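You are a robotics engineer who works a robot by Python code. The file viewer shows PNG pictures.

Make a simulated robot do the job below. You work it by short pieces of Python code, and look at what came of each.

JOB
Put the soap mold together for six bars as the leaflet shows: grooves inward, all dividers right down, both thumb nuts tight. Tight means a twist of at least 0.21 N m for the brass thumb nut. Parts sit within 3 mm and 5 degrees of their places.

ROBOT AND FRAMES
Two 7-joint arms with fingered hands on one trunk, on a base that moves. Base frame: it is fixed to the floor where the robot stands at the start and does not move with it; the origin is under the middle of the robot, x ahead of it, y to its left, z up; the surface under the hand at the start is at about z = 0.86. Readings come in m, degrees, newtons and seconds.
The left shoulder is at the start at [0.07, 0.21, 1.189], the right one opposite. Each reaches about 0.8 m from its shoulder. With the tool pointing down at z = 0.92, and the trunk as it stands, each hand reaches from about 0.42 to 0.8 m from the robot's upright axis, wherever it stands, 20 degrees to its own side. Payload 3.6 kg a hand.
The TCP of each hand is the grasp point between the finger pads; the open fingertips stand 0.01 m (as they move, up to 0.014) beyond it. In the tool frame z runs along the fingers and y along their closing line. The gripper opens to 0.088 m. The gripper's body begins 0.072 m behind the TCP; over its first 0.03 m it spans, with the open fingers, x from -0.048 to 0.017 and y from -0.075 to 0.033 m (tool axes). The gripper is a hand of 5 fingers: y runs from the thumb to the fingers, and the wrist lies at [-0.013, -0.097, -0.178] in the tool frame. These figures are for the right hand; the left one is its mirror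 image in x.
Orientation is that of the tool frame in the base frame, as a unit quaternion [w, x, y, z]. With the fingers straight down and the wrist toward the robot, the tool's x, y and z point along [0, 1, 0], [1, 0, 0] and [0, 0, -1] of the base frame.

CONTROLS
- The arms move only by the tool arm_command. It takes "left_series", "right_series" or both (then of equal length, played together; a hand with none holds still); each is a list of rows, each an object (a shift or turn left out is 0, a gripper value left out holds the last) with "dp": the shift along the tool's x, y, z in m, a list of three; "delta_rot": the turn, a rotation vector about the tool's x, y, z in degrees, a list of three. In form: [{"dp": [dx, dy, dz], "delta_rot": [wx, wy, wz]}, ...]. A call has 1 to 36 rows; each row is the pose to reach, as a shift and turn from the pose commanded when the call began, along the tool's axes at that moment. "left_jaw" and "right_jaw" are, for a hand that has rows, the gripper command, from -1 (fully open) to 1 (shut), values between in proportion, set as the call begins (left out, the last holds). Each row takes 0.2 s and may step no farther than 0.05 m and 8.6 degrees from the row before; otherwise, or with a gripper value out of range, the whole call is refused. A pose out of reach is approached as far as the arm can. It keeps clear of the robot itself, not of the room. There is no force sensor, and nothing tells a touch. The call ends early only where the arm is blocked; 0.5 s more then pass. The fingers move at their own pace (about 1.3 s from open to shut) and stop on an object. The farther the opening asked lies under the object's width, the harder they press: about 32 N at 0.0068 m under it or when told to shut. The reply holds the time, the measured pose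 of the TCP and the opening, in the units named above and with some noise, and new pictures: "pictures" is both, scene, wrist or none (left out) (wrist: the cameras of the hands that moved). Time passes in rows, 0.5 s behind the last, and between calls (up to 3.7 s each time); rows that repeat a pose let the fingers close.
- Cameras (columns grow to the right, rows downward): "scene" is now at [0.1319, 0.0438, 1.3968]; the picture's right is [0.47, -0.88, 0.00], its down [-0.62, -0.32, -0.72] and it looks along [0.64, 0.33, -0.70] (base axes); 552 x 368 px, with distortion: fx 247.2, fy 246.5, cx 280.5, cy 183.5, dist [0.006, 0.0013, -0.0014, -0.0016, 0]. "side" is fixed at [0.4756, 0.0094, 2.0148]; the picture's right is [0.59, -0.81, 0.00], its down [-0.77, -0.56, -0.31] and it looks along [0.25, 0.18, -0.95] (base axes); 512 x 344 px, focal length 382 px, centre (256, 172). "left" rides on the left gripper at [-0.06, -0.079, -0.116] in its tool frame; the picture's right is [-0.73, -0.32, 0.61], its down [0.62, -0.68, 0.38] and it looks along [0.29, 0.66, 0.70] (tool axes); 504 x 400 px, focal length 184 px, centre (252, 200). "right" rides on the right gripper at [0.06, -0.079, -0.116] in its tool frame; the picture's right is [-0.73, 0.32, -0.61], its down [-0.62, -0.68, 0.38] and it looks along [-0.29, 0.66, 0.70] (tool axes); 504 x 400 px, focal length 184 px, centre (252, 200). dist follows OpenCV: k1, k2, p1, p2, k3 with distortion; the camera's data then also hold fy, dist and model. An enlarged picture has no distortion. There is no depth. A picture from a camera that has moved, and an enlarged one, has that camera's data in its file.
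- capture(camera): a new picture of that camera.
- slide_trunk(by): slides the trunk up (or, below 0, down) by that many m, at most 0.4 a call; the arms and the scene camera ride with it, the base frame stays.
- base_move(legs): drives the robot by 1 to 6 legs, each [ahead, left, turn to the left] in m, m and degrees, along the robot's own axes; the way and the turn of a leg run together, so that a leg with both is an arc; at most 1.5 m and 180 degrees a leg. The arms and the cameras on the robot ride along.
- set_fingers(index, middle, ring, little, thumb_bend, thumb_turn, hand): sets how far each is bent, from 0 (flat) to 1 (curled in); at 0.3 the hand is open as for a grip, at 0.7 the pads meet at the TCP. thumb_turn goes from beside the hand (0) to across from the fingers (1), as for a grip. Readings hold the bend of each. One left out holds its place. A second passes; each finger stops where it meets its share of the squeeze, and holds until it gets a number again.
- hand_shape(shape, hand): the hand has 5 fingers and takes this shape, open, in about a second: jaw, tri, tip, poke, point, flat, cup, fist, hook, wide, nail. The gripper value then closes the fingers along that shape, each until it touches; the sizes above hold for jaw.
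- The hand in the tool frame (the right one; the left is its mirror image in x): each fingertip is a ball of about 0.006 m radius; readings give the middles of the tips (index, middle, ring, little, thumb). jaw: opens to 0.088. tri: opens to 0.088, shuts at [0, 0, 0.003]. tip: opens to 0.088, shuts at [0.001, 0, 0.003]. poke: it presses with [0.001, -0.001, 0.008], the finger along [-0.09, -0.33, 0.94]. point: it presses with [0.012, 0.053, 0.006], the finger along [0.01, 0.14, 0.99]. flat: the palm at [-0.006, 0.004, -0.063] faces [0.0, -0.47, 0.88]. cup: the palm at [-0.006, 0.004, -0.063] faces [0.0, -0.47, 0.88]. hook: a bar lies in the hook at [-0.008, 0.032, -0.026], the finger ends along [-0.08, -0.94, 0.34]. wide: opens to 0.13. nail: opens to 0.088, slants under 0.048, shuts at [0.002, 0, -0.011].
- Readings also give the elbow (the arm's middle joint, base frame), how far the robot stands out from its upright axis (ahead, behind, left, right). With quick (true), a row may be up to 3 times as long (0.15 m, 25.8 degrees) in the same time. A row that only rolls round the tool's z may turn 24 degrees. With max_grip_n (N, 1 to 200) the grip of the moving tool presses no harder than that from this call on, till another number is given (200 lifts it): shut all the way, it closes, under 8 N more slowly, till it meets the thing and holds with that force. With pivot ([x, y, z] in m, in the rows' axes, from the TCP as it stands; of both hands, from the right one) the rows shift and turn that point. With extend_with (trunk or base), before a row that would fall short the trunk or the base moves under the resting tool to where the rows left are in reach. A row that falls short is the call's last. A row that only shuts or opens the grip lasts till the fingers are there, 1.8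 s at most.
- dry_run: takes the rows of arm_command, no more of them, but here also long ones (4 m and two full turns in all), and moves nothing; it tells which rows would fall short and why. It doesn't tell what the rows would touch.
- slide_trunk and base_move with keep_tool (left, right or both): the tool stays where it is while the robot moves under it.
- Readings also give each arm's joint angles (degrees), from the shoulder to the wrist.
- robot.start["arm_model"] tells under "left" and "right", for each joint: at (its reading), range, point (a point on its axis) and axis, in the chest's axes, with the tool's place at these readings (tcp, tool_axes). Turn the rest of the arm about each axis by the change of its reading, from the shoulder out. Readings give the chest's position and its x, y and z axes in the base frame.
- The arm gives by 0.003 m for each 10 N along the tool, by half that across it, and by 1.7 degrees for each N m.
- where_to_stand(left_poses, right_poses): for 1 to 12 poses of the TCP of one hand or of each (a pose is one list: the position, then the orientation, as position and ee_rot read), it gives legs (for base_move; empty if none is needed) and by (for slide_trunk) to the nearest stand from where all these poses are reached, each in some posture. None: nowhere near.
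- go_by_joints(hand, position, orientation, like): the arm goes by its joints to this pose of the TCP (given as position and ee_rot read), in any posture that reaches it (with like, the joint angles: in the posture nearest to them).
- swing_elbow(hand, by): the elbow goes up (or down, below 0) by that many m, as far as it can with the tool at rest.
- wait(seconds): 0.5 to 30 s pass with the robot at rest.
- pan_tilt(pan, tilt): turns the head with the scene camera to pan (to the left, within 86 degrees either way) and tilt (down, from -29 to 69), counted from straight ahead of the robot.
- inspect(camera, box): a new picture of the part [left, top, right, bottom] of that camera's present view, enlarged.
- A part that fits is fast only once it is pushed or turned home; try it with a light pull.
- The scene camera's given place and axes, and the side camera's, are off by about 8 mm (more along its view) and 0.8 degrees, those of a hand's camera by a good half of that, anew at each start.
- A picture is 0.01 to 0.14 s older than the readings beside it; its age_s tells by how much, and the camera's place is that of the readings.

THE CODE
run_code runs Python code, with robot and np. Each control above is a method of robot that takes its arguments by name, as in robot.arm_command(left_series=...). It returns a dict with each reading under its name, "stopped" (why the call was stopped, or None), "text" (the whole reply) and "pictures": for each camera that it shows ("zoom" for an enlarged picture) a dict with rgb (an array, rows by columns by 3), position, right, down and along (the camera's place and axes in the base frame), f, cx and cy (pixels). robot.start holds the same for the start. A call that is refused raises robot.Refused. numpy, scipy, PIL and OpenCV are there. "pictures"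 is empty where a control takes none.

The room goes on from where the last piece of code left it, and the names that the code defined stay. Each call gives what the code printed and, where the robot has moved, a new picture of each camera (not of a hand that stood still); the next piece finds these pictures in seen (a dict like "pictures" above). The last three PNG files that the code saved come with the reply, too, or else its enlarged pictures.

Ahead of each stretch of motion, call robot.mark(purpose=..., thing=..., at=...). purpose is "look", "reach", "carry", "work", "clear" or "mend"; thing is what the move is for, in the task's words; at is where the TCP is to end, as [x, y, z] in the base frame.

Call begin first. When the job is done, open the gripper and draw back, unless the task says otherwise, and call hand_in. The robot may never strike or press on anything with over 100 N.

Request:
begin()

```text
The code runs in /workdir/runs/start0.
time_s: 0.0
left_position: [0.3765, 0.3929, 1.1182]
left_ee_rot: [0.0, 0.707, 0.707, -0.001]
left_opening: 0.0876
left_shape: jaw
left_bend: [0.3, 0.3, 0.3, 0.3, 0.3, 0.97]
left_fingertips: [[-0.0055, 0.0494, 0.0022], [0.0084, 0.0504, 0.0034], [0.0228, 0.0499, -0.0004], [0.036, 0.0481, -0.0163], [-0.001, -0.0497, 0.0003]]
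left_joint angles: [29.7, 131.2, -30.0, 130.4, 107.5, -37.6, 22.8]
left_elbow: [-0.0035, 0.4516, 1.3676]
right_position: [0.4714, 0.0546, 1.1858]
right_ee_rot: [0.0, 0.708, 0.707, 0.0]
right_opening: 0.0875
right_shape: jaw
right_bend: [0.3, 0.3, 0.3, 0.3, 0.3, 0.97]
right_fingertips: [[0.0047, 0.0495, 0.0024], [-0.0093, 0.0498, 0.003], [-0.0229, 0.05, 0.0004], [-0.0362, 0.0484, -0.0162], [0.0003, -0.0495, 0.0013]]
right_joint angles: [128.7, 12.0, -99.3, 99.9, 90.0, -80.8, 87.9]
right_elbow: [0.3104, -0.2445, 1.3778]
trunk travel left (down, up): [-0.725, 0.215]
robot x, y, heading: [0.0022, -0.0046, 0.2]
stands out: [0.535, 0.267, 0.525, 0.299]
chest position: [0.0018, 0.0004, 1.188]
chest axes: [[1.0, 0.0, -0.0018], [0.0, 1.0, -0.0014], [0.0018, 0.0014, 1.0]]
head pan, tilt: [27.8, 43.9]
at 0 s; pictures: scene, right, left, side
```

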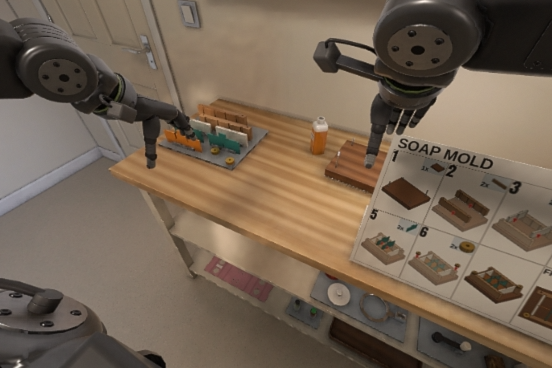

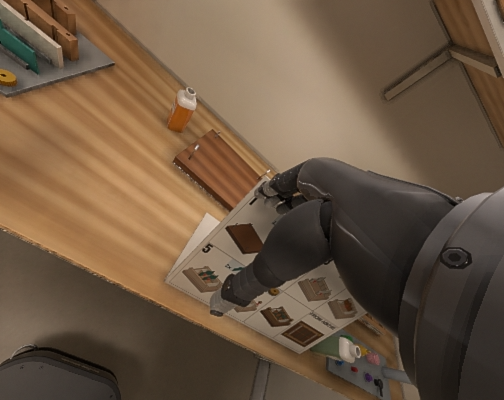

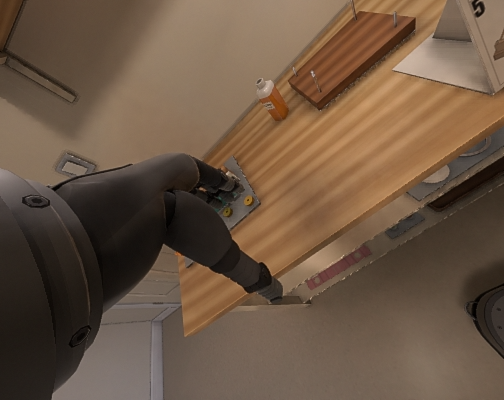

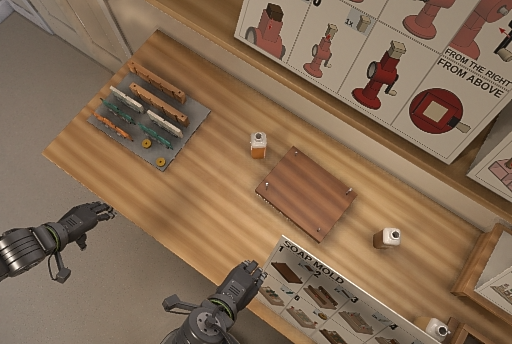

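```python
import numpy as np, cv2, json
from PIL import Image
print(robot.start.keys())
for k,v in robot.start['pictures'].items():
    print(k,{a:(b if a!='rgb' else b.shape) for a,b in v.items()})
def save(p,name,s=1):
    im=Image.fromarray(p['rgb'] if isinstance(p,dict) else p)
    if s!=1: im=im.resize((int(im.width*s),int(im.height*s)),Image.LANCZOS)
    im.save(name)
z=robot.inspect(camera='scene',box=[345,130,552,368]); print(z['text']); save(z['pictures']['zoom'],'a.png')
z2=robot.inspect(camera='side',box=[75,50,225,180]); save(z2['pictures']['zoom'],'b.png')
z3=robot.inspect(camera='side',box=[240,130,370,250]); save(z3['pictures']['zoom'],'c.png')
print(json.dumps(robot.start['arm_model']))
```

```text
dict_keys(['stopped', 'text', 'time_s', 'left_position', 'left_ee_rot', 'left_opening', 'left_shape', 'left_bend', 'left_fingertips', 'left_joint angles', 'left_elbow', 'right_position', 'right_ee_rot', 'right_opening', 'right_shape', 'right_bend', 'right_fingertips', 'right_joint angles', 'right_elbow', 'trunk travel left (down, up)', 'robot x, y, heading', 'stands out', 'chest position', 'chest axes', 'head pan, tilt', 'pictures', 'arm_model'])
scene {'position': array([0.1319, 0.0438, 1.3968]), 'right': array([ 4.664e-01, -8.846e-01,  4.000e-04]), 'down': array([-0.6151, -0.3246, -0.7185]), 'along': array([ 0.6357,  0.3348, -0.6955]), 'f': 247.2, 'cx': 280.5, 'cy': 183.5, 'fy': 246.5, 'dist': array([ 0.006 ,  0.0013, -0.0014, -0.0016,  0.    ]), 'model': 'radial', 'age_s': 0.039, 'rgb': (368, 552, 3)}
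right {'position': array([0.3943, 0.1142, 1.3017]), 'right': array([ 0.3203, -0.7274,  0.6069]), 'down': array([-0.6826, -0.6214, -0.3846]), 'along': array([ 0.6568, -0.2911, -0.6956]), 'f': 184.5, 'cx': 252.0, 'cy': 200.0, 'age_s': 0.017, 'rgb': (400, 504, 3)}
left {'position': array([0.2997, 0.3346, 1.2342]), 'right': array([-0.3235, -0.7266, -0.6062]), 'down': array([-0.6812,  0.6234, -0.3839]), 'along': array([ 0.6569,  0.2887, -0.6966]), 'f': 184.5, 'cx': 252.0, 'cy': 200.0, 'age_s': 0.018, 'rgb': (400, 504, 3)}
side {'position': array([0.4756, 0.0094, 2.0148]), 'right': array([ 0.5927, -0.8054,  0.    ]), 'down': array([-0.7667, -0.5642, -0.3064]), 'along': array([ 0.2468,  0.1816, -0.9519]), 'f': 381.6, 'cx': 256.0, 'cy': 172.0, 'age_s': 0.06, 'rgb': (344, 512, 3)}
1.56 times; it has an f, cx and cy of its own
{"left": {"at": [29.68, 131.21, -29.97, 130.42, 107.51, -37.65, 22.84], "range": [[-66.0, 170.0], [-23.0, 147.0], [-147.0, 147.0], [2.0, 144.0], [-164.0, 164.0], [-81.0, 81.0], [-172.0, 172.0]], "point": [[0.0678, 0.1406, 0.0005], [0.0678, 0.2086, 0.0006], [0.0377, 0.2777, 0.0533], [-0.0053, 0.4487, 0.1794], [0.0916, 0.4495, 0.1669], [0.2751, 0.4026, 0.1091], [0.3083, 0.4026, 0.0652]], "axis": [[0.0, -1.0, -0.0014], [0.8679, -0.0007, 0.4968], [0.3273, -0.7514, -0.5729], [-0.1098, 0.572, -0.8129], [-0.9267, 0.2368, 0.2918], [-0.3097, -0.9211, -0.2361], [-0.6038, -0.0013, 0.7971]], "slides": [false, false, false, false, false, false, false], "tcp": [0.3724, 0.3903, -0.0685], "tool_axes": [[0.0003, 1.0, 0.0018], [1.0, -0.0003, 0.0025], [0.0025, 0.0018, -1.0]]}, "right": {"at": [128.7, 11.98, -99.33, 99.91, 90.01, -80.82, 87.95], "range": [[-66.0, 170.0], [-23.0, 147.0], [-147.0, 147.0], [2.0, 144.0], [-164.0, 164.0], [-81.0, 81.0], [-172.0, 172.0]], "point": [[0.0678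, -0.1441, 0.0001], [0.0678, -0.212, 0.0], [0.138, -0.2312, 0.0564], [0.3093, -0.2479, 0.188], [0.3442, -0.1571, 0.1961], [0.3692, 0.0384, 0.1759], [0.4024, 0.0385, 0.1321]], "axis": [[0.0, -1.0, -0.0014], [0.6267, 0.0011, -0.7793], [0.7623, -0.2085, 0.6127], [-0.5922, 0.1574, 0.7903], [0.1261, 0.9868, -0.1021], [0.796, -0.0392, 0.604], [0.6046, 0.002, -0.7966]], "slides": [false, false, false, false, false, false, false], "tcp": [0.4667, 0.0514, -0.0016], "tool_axes": [[0.0015, 1.0, 0.0036], [1.0, -0.0015, 0.0034], [0.0035, 0.0036, -1.0]]}}
at 0 s; pictures: a.png, b.png, c.png
```

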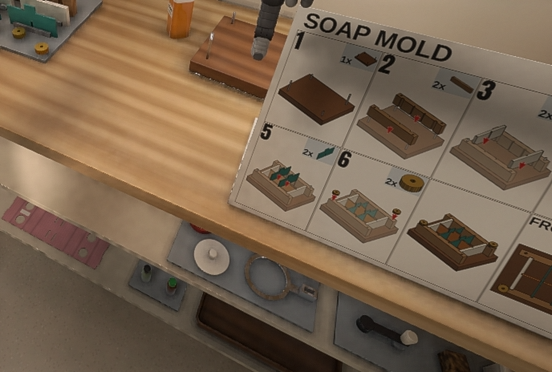

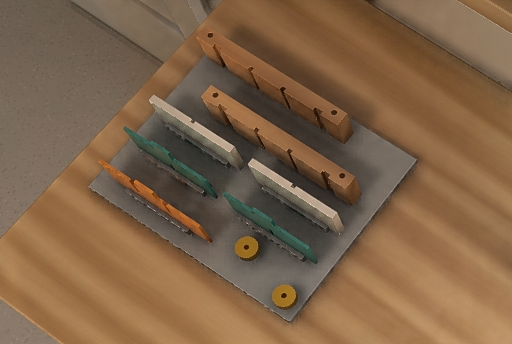

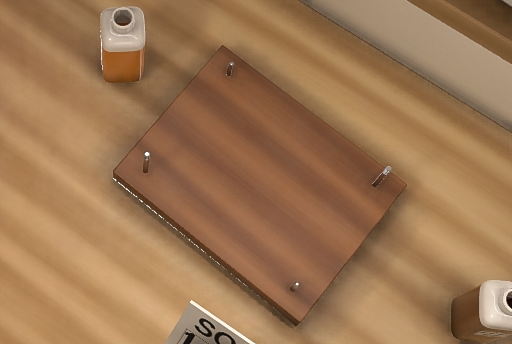

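```python
def zoom(cam,box,name=None,s=1):
    z=robot.inspect(camera=cam,box=[int(b) for b in box]); p=z['pictures']['zoom']
    if name: save(p,name,s)
    return p
zoom('scene',[380,140,552,255],'a.png',2)
zoom('scene',[350,205,552,340],'b.png',2)
zoom('side',[255,225,430,344],'c.png',2)
```

```text
at 0 s; pictures: a.png, b.png, c.png
```

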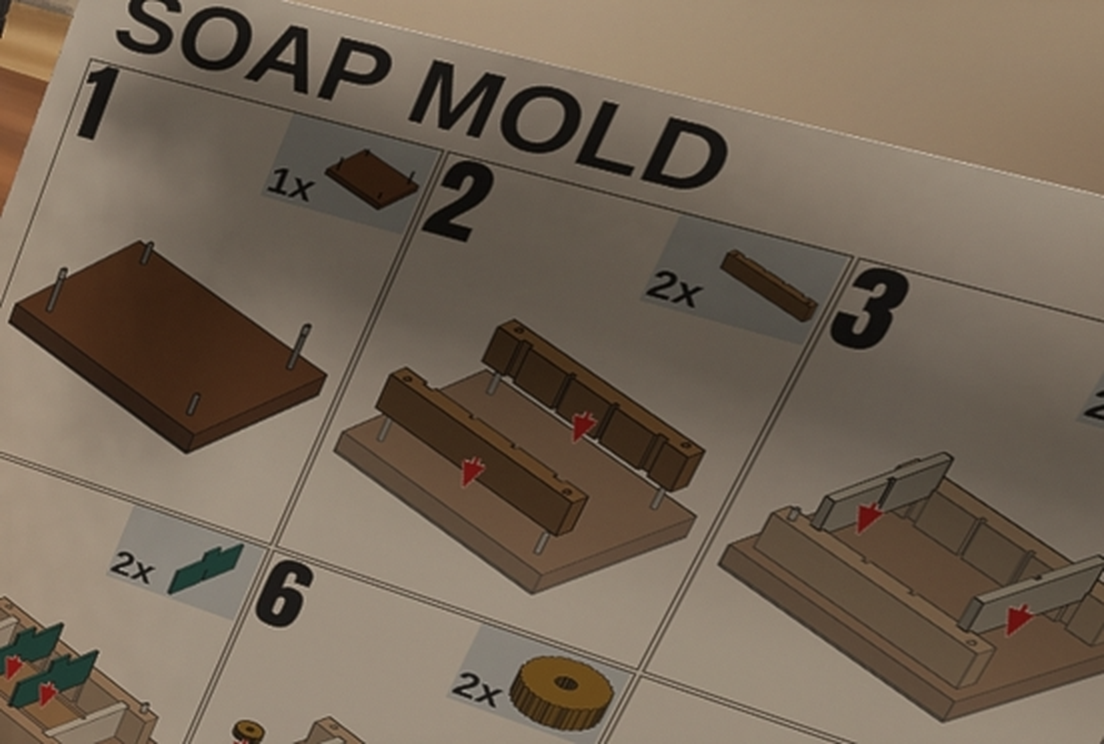

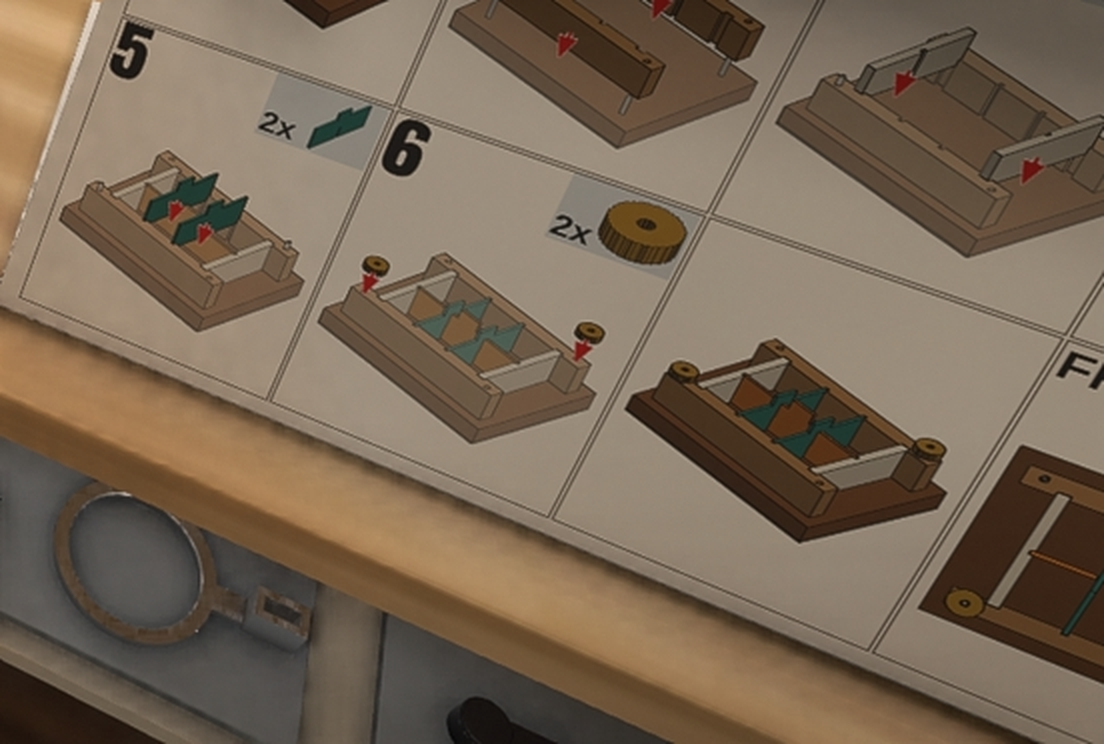

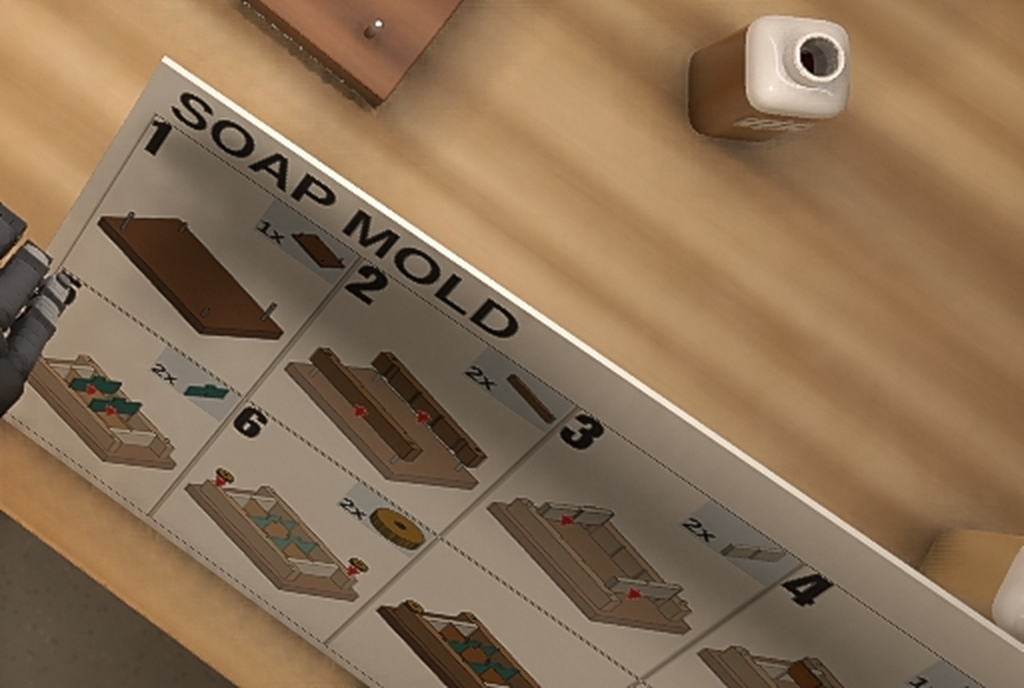

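```python
robot.mark(purpose='look',thing='leaflet',at=[0.4714,0.0546,1.1858])
r=robot.pan_tilt(pan=-25,tilt=45); print(r['text'])
save(r['pictures']['scene'],'a.png',2)
```

```text
time_s: 1.6
left_position: [0.3768, 0.3929, 1.1183]
left_ee_rot: [0.0, 0.707, 0.707, -0.001]
left_opening: 0.0876
left_shape: jaw
left_bend: [0.3, 0.3, 0.3, 0.3, 0.3, 0.97]
left_fingertips: [[-0.0055, 0.0494, 0.0022], [0.0084, 0.0504, 0.0034], [0.0228, 0.0499, -0.0004], [0.036, 0.0481, -0.0163], [-0.001, -0.0497, 0.0003]]
left_joint angles: [29.6, 131.1, -29.9, 130.3, 107.6, -37.8, 22.8]
left_elbow: [-0.0025, 0.4517, 1.3691]
right_position: [0.4715, 0.0544, 1.1855]
right_ee_rot: [-0.001, 0.708, 0.707, 0.0]
right_opening: 0.0875
right_shape: jaw
right_bend: [0.3, 0.3, 0.3, 0.3, 0.3, 0.97]
right_fingertips: [[0.0047, 0.0495, 0.0024], [-0.0093, 0.0498, 0.003], [-0.0229, 0.05, 0.0004], [-0.0362, 0.0484, -0.0162], [0.0003, -0.0495, 0.0013]]
right_joint angles: [128.6, 12.0, -99.3, 99.9, 90.0, -80.9, 87.9]
right_elbow: [0.3104, -0.2445, 1.3778]
trunk travel left (down, up): [-0.725, 0.215]
robot x, y, heading: [0.0022, -0.0046, 0.2]
stands out: [0.535, 0.267, 0.526, 0.299]
chest position: [0.0018, 0.0004, 1.188]
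chest axes: [[1.0, 0.0, -0.0018], [0.0, 1.0, -0.0014], [0.0018, 0.0014, 1.0]]
head pan, tilt: [-25.1, 44.9]
at 2 s; pictures: scene, side, a.png
```

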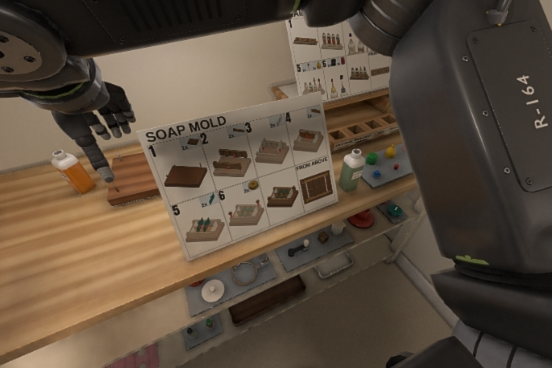

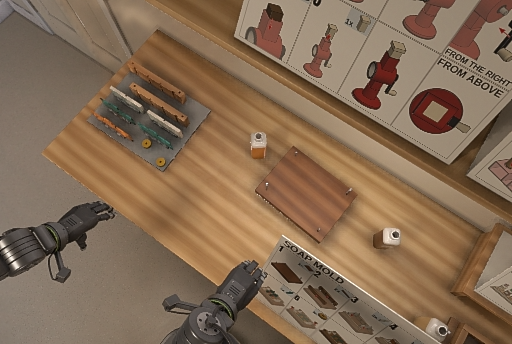

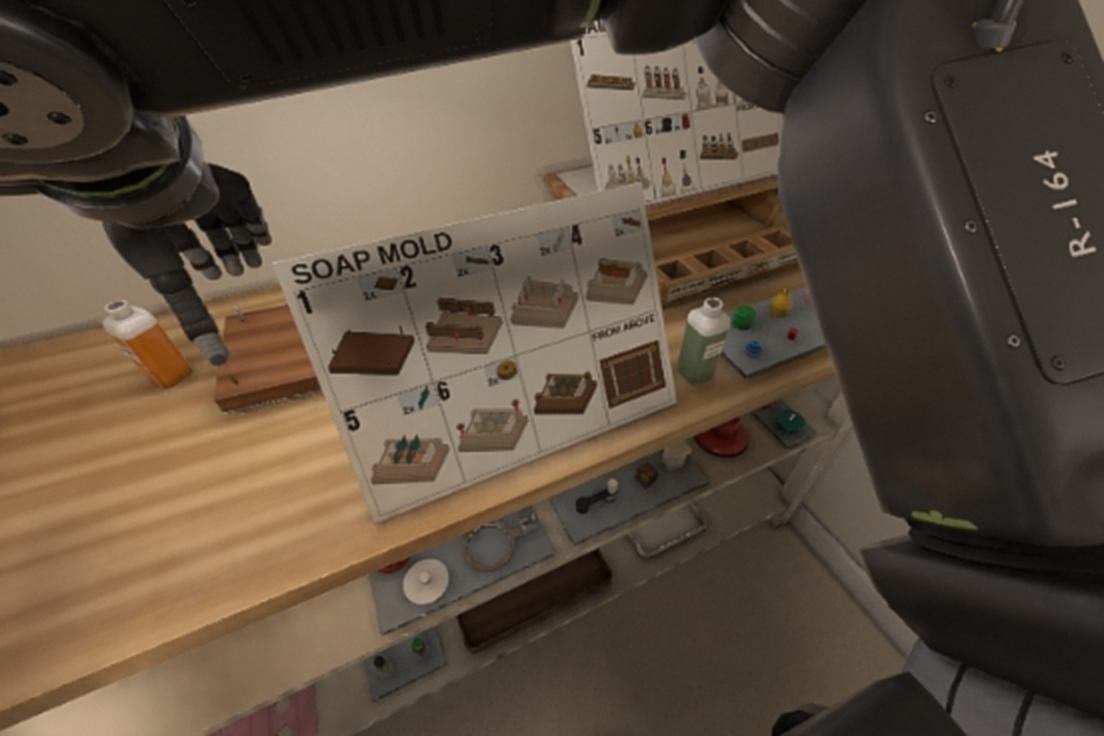

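```python
zoom('scene',[245,100,335,170],'a.png',2)
zoom('scene',[258,150,345,215],'b.png',2)
zoom('scene',[175,175,275,250],'c.png',2)
```

```text
at 2 s; pictures: a.png, b.png, c.png
```

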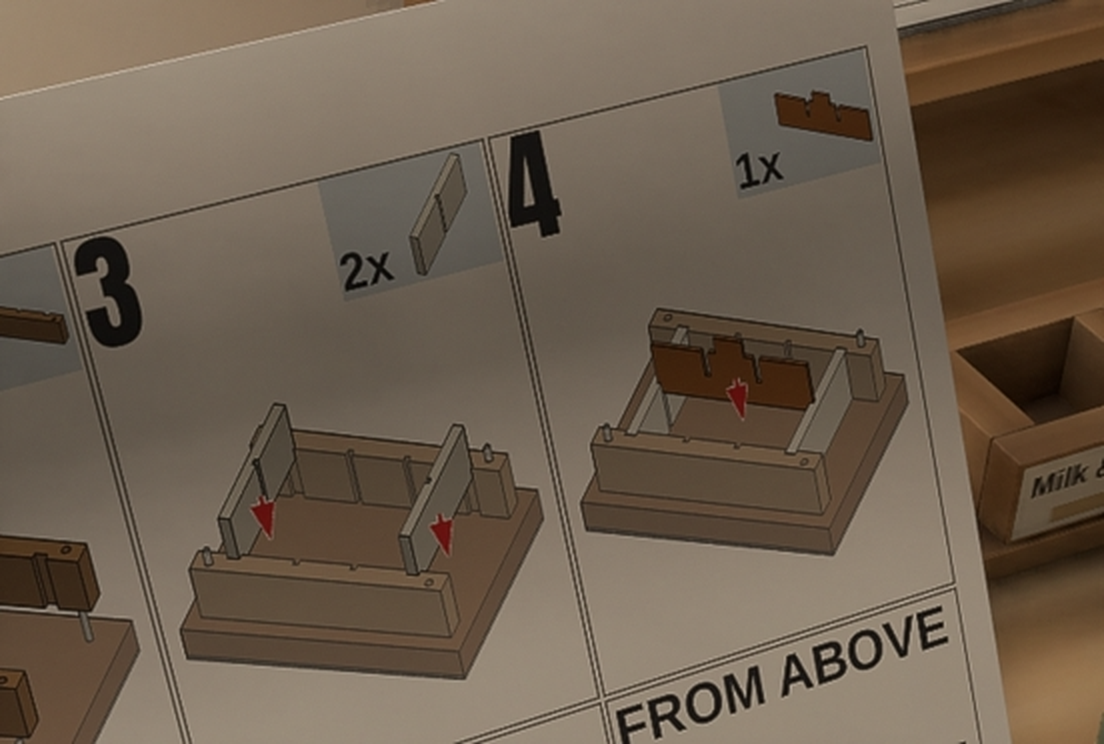

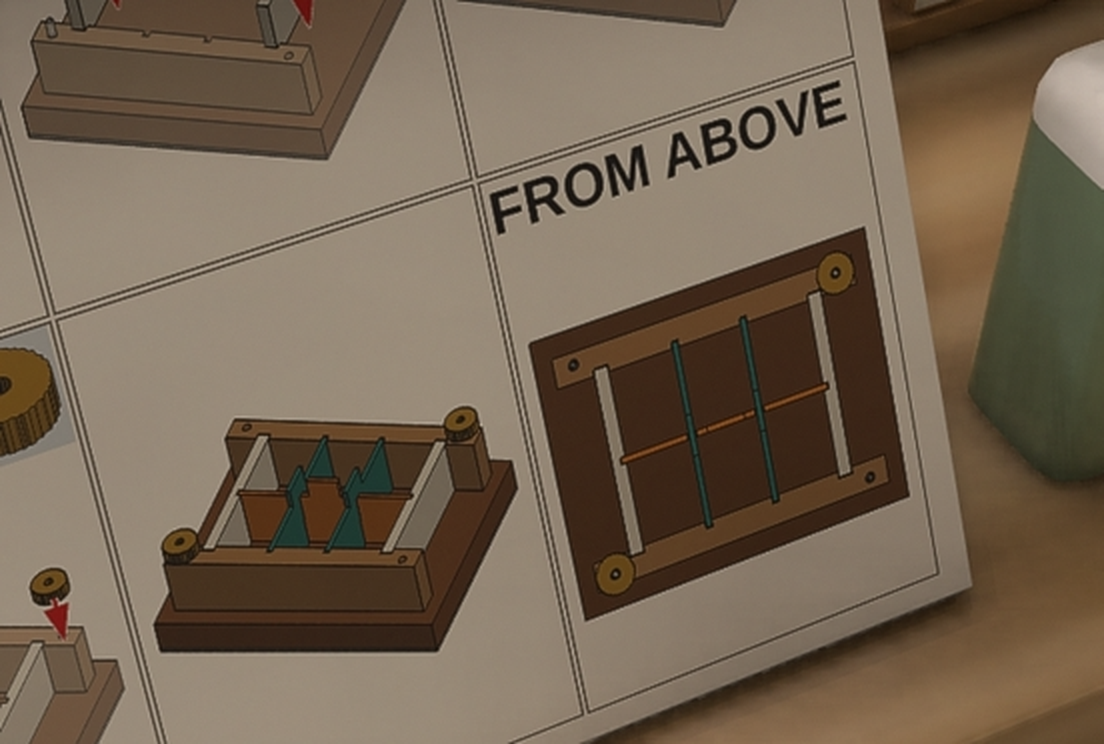

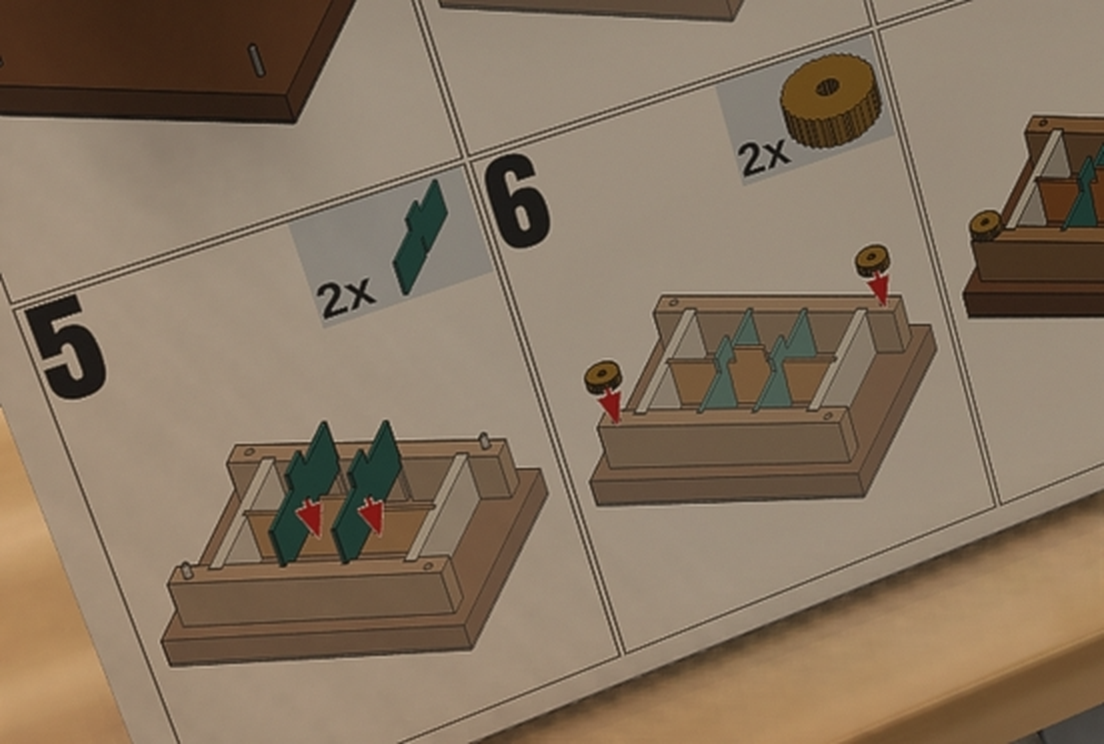

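```python
from scipy.spatial.transform import Rotation as Rot
def ray(p,u,v):
    fy=p.get('fy',p['f'])
    x=(u-p['cx'])/p['f']; y=(v-p['cy'])/fy
    if p.get('dist') is not None and np.any(p['dist']):
        K=np.array([[p['f'],0,p['cx']],[0,fy,p['cy']],[0,0,1]])
        x,y=cv2.undistortPoints(np.array([[[u,v]]],float),K,np.array(p['dist']))[0,0]
    d=p['right']*x+p['down']*y+p['along']; return np.array(p['position']),d/np.linalg.norm(d)
def onz(p,u,v,z):
    o,d=ray(p,u,v); return o+d*(z-o[2])/d[2]
def proj(p,X):
    X=np.atleast_2d(X)-p['position']; x=X@p['right']/(X@p['along']); y=X@p['down']/(X@p['along'])
    if p.get('dist') is not None and np.any(p['dist']):
        k1,k2,p1,p2,k3=p['dist']; r2=x*x+y*y; f=1+k1*r2+k2*r2*r2+k3*r2**3
        x,y=x*f+2*p1*x*y+p2*(r2+2*x*x), y*f+p1*(r2+2*y*y)+2*p2*x*y
    return np.stack([p['cx']+p['f']*x,p['cy']+p.get('fy',p['f'])*y],1)
def tri(rays):
    A=np.zeros((3,3));b=np.zeros(3)
    for o,d in rays:
        M=np.eye(3)-np.outer(d,d);A+=M;b+=M@o
    X=np.linalg.solve(A,b)
    return X,[np.linalg.norm(np.cross(X-o,d)) for o,d in rays]
S1=zoom('side',[115,55,200,130],'a.png',2)
S2=zoom('side',[85,80,185,175],'b.png',2)
S3=zoom('side',[248,140,362,245],'c.png',2)
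for p in (S1,S2,S3): print({a:(b if a!='rgb' else b.shape) for a,b in p.items()})
```

```text
{'position': array([0.4756, 0.0094, 2.0148]), 'right': array([ 0.5927, -0.8054,  0.    ]), 'down': array([-0.7667, -0.5642, -0.3064]), 'along': array([ 0.2468,  0.1816, -0.9519]), 'f': 1750.3, 'cx': 707.8, 'cy': 536.6, 'age_s': 0.074, 'rgb': (344, 512, 3)}
{'position': array([0.4756, 0.0094, 2.0148]), 'right': array([ 0.5927, -0.8054,  0.    ]), 'down': array([-0.7667, -0.5642, -0.3064]), 'along': array([ 0.2468,  0.1816, -0.9519]), 'f': 1381.8, 'cx': 694.1, 'cy': 333.1, 'age_s': 0.074, 'rgb': (344, 512, 3)}
{'position': array([0.4756, 0.0094, 2.0148]), 'right': array([ 0.5927, -0.8054,  0.    ]), 'down': array([-0.7667, -0.5642, -0.3064]), 'along': array([ 0.2468,  0.1816, -0.9519]), 'f': 1250.2, 'cx': 95.5, 'cy': 104.8, 'age_s': 0.074, 'rgb': (344, 512, 3)}
at 2 s; pictures: a.png, b.png, c.png
```

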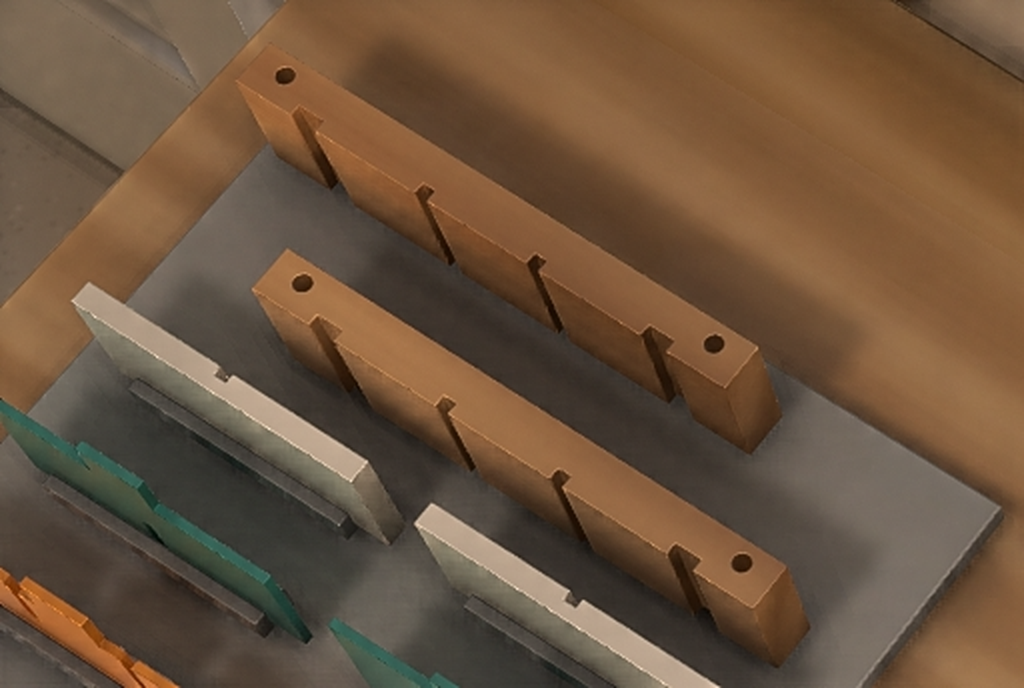

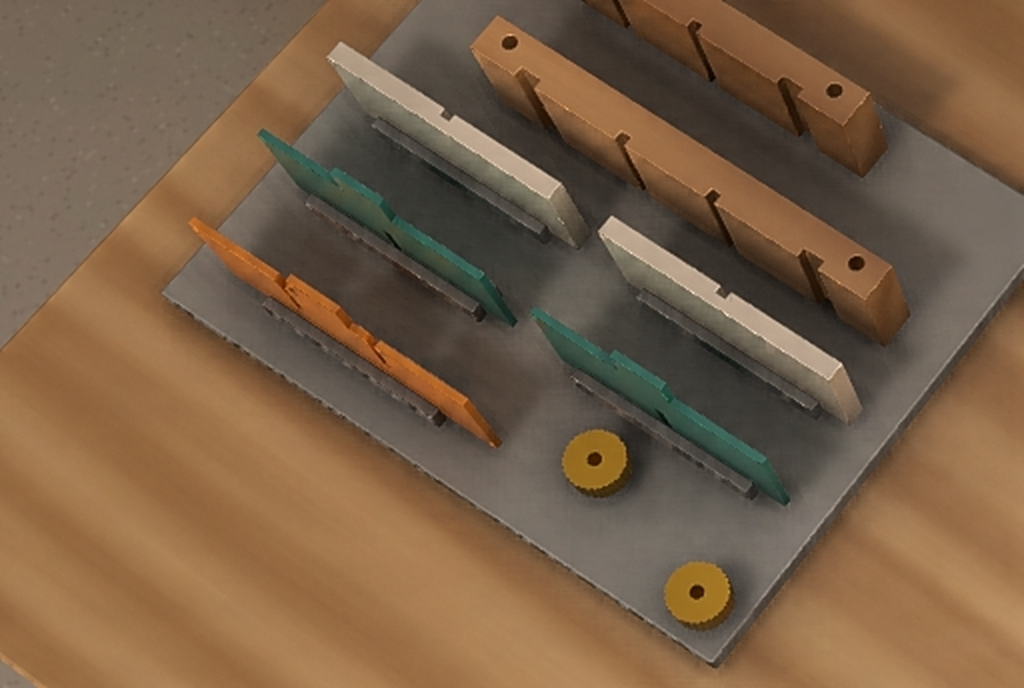

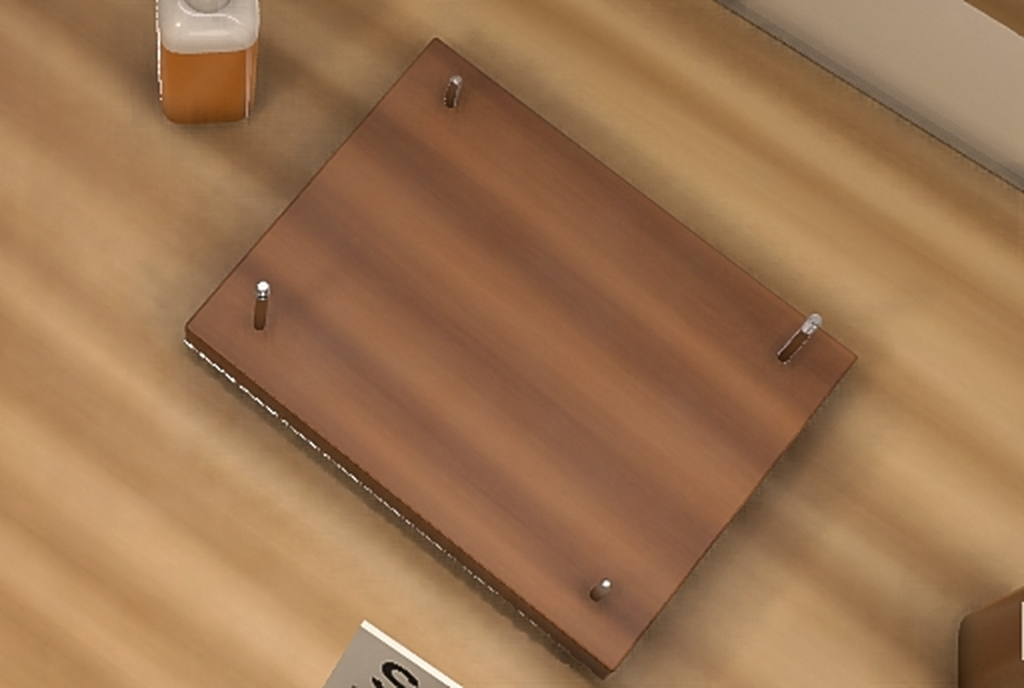

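```python
np.set_printoptions(precision=4,suppress=True,linewidth=160)
P0=robot.start['pictures']
def o2(p,u,v,z): return onz(p,u/2,v/2,z)
print('base corners',[o2(S3,*uv,0.885) for uv in [(436,38),(857,356),(610,671),(187,327)]])
print('pins',[o2(S3,*uv,0.885) for uv in [(451,104),(784,358),(597,597),(260,326)]])
print('wallA holes',[o2(S1,*uv,0.915) for uv in [(285,75),(714,343)]])
print('wallB holes',[o2(S1,*uv,0.915) for uv in [(302,283),(742,563)]])
print('white',[o2(S2,*uv,0.915) for uv in [(335,50),(554,188),(605,223),(836,370)]])
print('green',[o2(S2,*uv,0.915) for uv in [(262,132),(490,278),(533,312),(766,460)]])
print('orange',[o2(S2,*uv,0.915) for uv in [(192,222),(468,400)]])
print('nuts',[o2(S2,*uv,0.88) for uv in [(595,459),(697,592)]])
print('tray',[o2(S2,*uv,0.866) for uv in [(163,293),(716,660)]],o2(S1,1001,509,0.866))
sd=P0['side']
print('bottle',onz(sd,258,158,0.86),onz(sd,380,245,0.86))
print('table',[onz(sd,*uv,0.86) for uv in [(42,153),(158,29),(290,340),(480,230)]])
# leaflet top-left corner
print(tri([ray(sd,283,235),ray(P0['scene'],392,135)]))
print(onz(P0['scene'],351,261,0.86), onz(P0['left'],393,69,0.86),onz(P0['left'],494,94,0.86))
print(tri([ray(sd,255,191),ray(P0['left'],320,101)]),tri([ray(sd,255,191),ray(P0['scene'],324,171)]))
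zoom('left',[270,0,430,120],'a.png',2)
zoom('right',[0,0,130,110],'b.png',2)
```

```text
base corners [array([0.9095, 0.181 , 0.885 ]), array([ 0.8947, -0.0674,  0.885 ]), array([ 0.7049, -0.055 ,  0.885 ]), array([0.721 , 0.1923, 0.885 ])]
pins [array([0.8857, 0.1558, 0.885 ]), array([ 0.8737, -0.0406,  0.885 ]), array([ 0.7291, -0.032 ,  0.885 ]), array([0.7416, 0.1651, 0.885 ])]
wallA holes [array([0.8242, 0.776 , 0.915 ]), array([0.8322, 0.58  , 0.915 ])]
wallB holes [array([0.7638, 0.7135, 0.915 ]), array([0.772 , 0.5171, 0.915 ])]
white [array([0.7144, 0.7741, 0.915 ]), array([0.721 , 0.6485, 0.915 ]), array([0.7214, 0.6189, 0.915 ]), array([0.7276, 0.4917, 0.915 ])]
green [array([0.6647, 0.7719, 0.915 ]), array([0.6715, 0.6418, 0.915 ]), array([0.6704, 0.6157, 0.915 ]), array([0.6775, 0.4889, 0.915 ])]
orange [array([0.6139, 0.7659, 0.915 ]), array([0.6226, 0.6105, 0.915 ])]
nuts [array([0.6395, 0.5653, 0.88  ]), array([0.6189, 0.4882, 0.88  ])]
tray [array([0.5861, 0.7852, 0.866 ]), array([0.6016, 0.4668, 0.866 ])] [0.8577 0.4777 0.866 ]
bottle [0.8169 0.2526 0.86  ] [ 0.8101 -0.2055  0.86  ]
table [array([0.4171, 0.8248, 0.86  ]), array([1.0025, 0.8369, 0.86  ]), array([ 0.4353, -0.1378,  0.86  ]), array([ 1.0287, -0.4265,  0.86  ])]
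(array([0.621 , 0.0406, 1.1163]), [np.float64(0.002953049674823394), np.float64(0.002953049674823378)])
[0.467  0.0321 0.86  ] [0.6765 0.0355 0.86  ] [0.4834 0.0336 0.86  ]
(array([0.7139, 0.1892, 0.9058]), [np.float64(0.0015593583520343342), np.float64(0.0015593583520341252)]) (array([0.7181, 0.1943, 0.8811]), [np.float64(0.002462428934640168), np.float64(0.0024624289346401105)])
at 2 s; pictures: a.png, b.png
```

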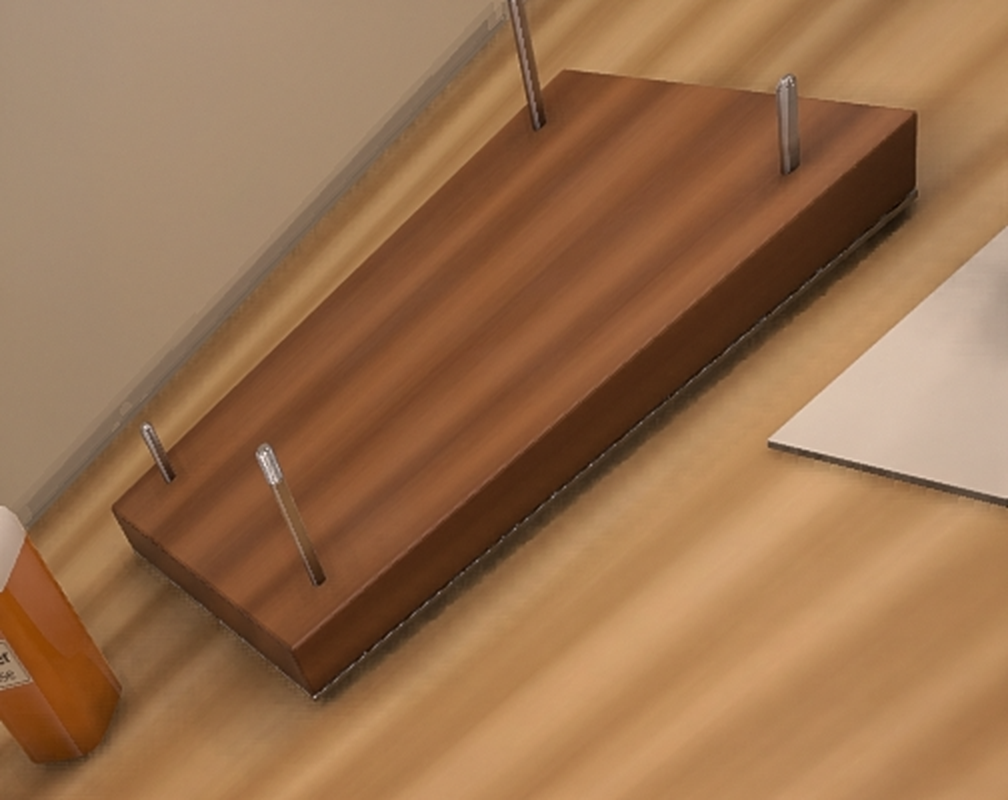

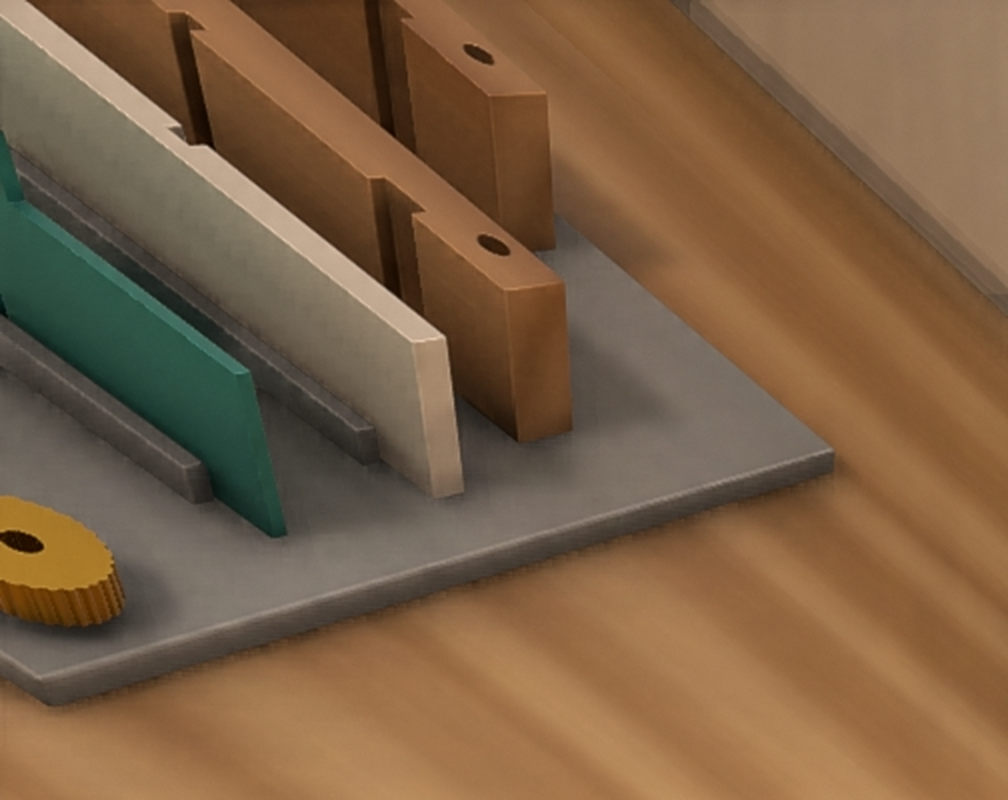

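```python
L=robot.capture(camera='left')['pictures']['left']; Rr=robot.capture(camera='right')['pictures']['right']
save(L,'a.png',2); save(Rr,'b.png',2); save(P0['scene'],'c.png',2)
AM=robot.start['arm_model']
for s in AM:
    P=np.array(AM[s]['point']); print(s,np.linalg.norm(np.diff(P,axis=0),axis=1), np.linalg.norm(P[3]-P[1]),np.linalg.norm(P[5]-P[3]))
try:
    print(robot.where_to_stand(left_poses=[[0.88,0.06,0.915,0,0.707,0.707,0]])['text'])
    print(robot.where_to_stand(left_poses=[[0.88,0.06,0.915,0,0.707,0.707,0],[0.83,0.68,0.915,0,0.707,0.707,0]])['text'])
    print(robot.where_to_stand(left_poses=[[0.735,0.06,0.915,0,0.707,-0.707,0]])['text'])
    print(robot.where_to_stand(right_poses=[[0.735,0.06,0.915,0,0.707,-0.707,0]])['text'])
    print(robot.where_to_stand(right_poses=[[0.768,0.615,0.915,0,0.707,-0.707,0]])['text'])
    print(robot.where_to_stand(left_poses=[[0.768,0.615,0.915,0,0.707,-0.707,0]])['text'])
except Exception as e: print(e)
```

```text
left [0.068  0.092  0.2168 0.0977 0.198  0.055 ] 0.3081575246525711 0.2927310369605519
right [0.0679 0.0921 0.2167 0.0976 0.1981 0.055 ] 0.3081477892180958 0.29274922715525653
legs: [[0.15, -0.075, 0.0], [0.0, 0.0, -30.0]]
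by: 0.0
legs: [[0.15, 0.3, 0.0], [0.0, 0.0, -60.0]]
by: -0.1
legs: [[0.15, 0.0, 0.0], [0.0, 0.0, -60.0]]
by: 0.0
legs: [[0.15, 0.075, 0.0], [0.0, 0.0, 60.0]]
by: 0.0
legs: [[0.45, 1.125, 0.0]]
by: 0.0
legs: [[0.15, 0.525, 0.0], [0.0, 0.0, -60.0]]
by: 0.0
at 2 s; pictures: scene, side, a.png, b.png, c.png
```

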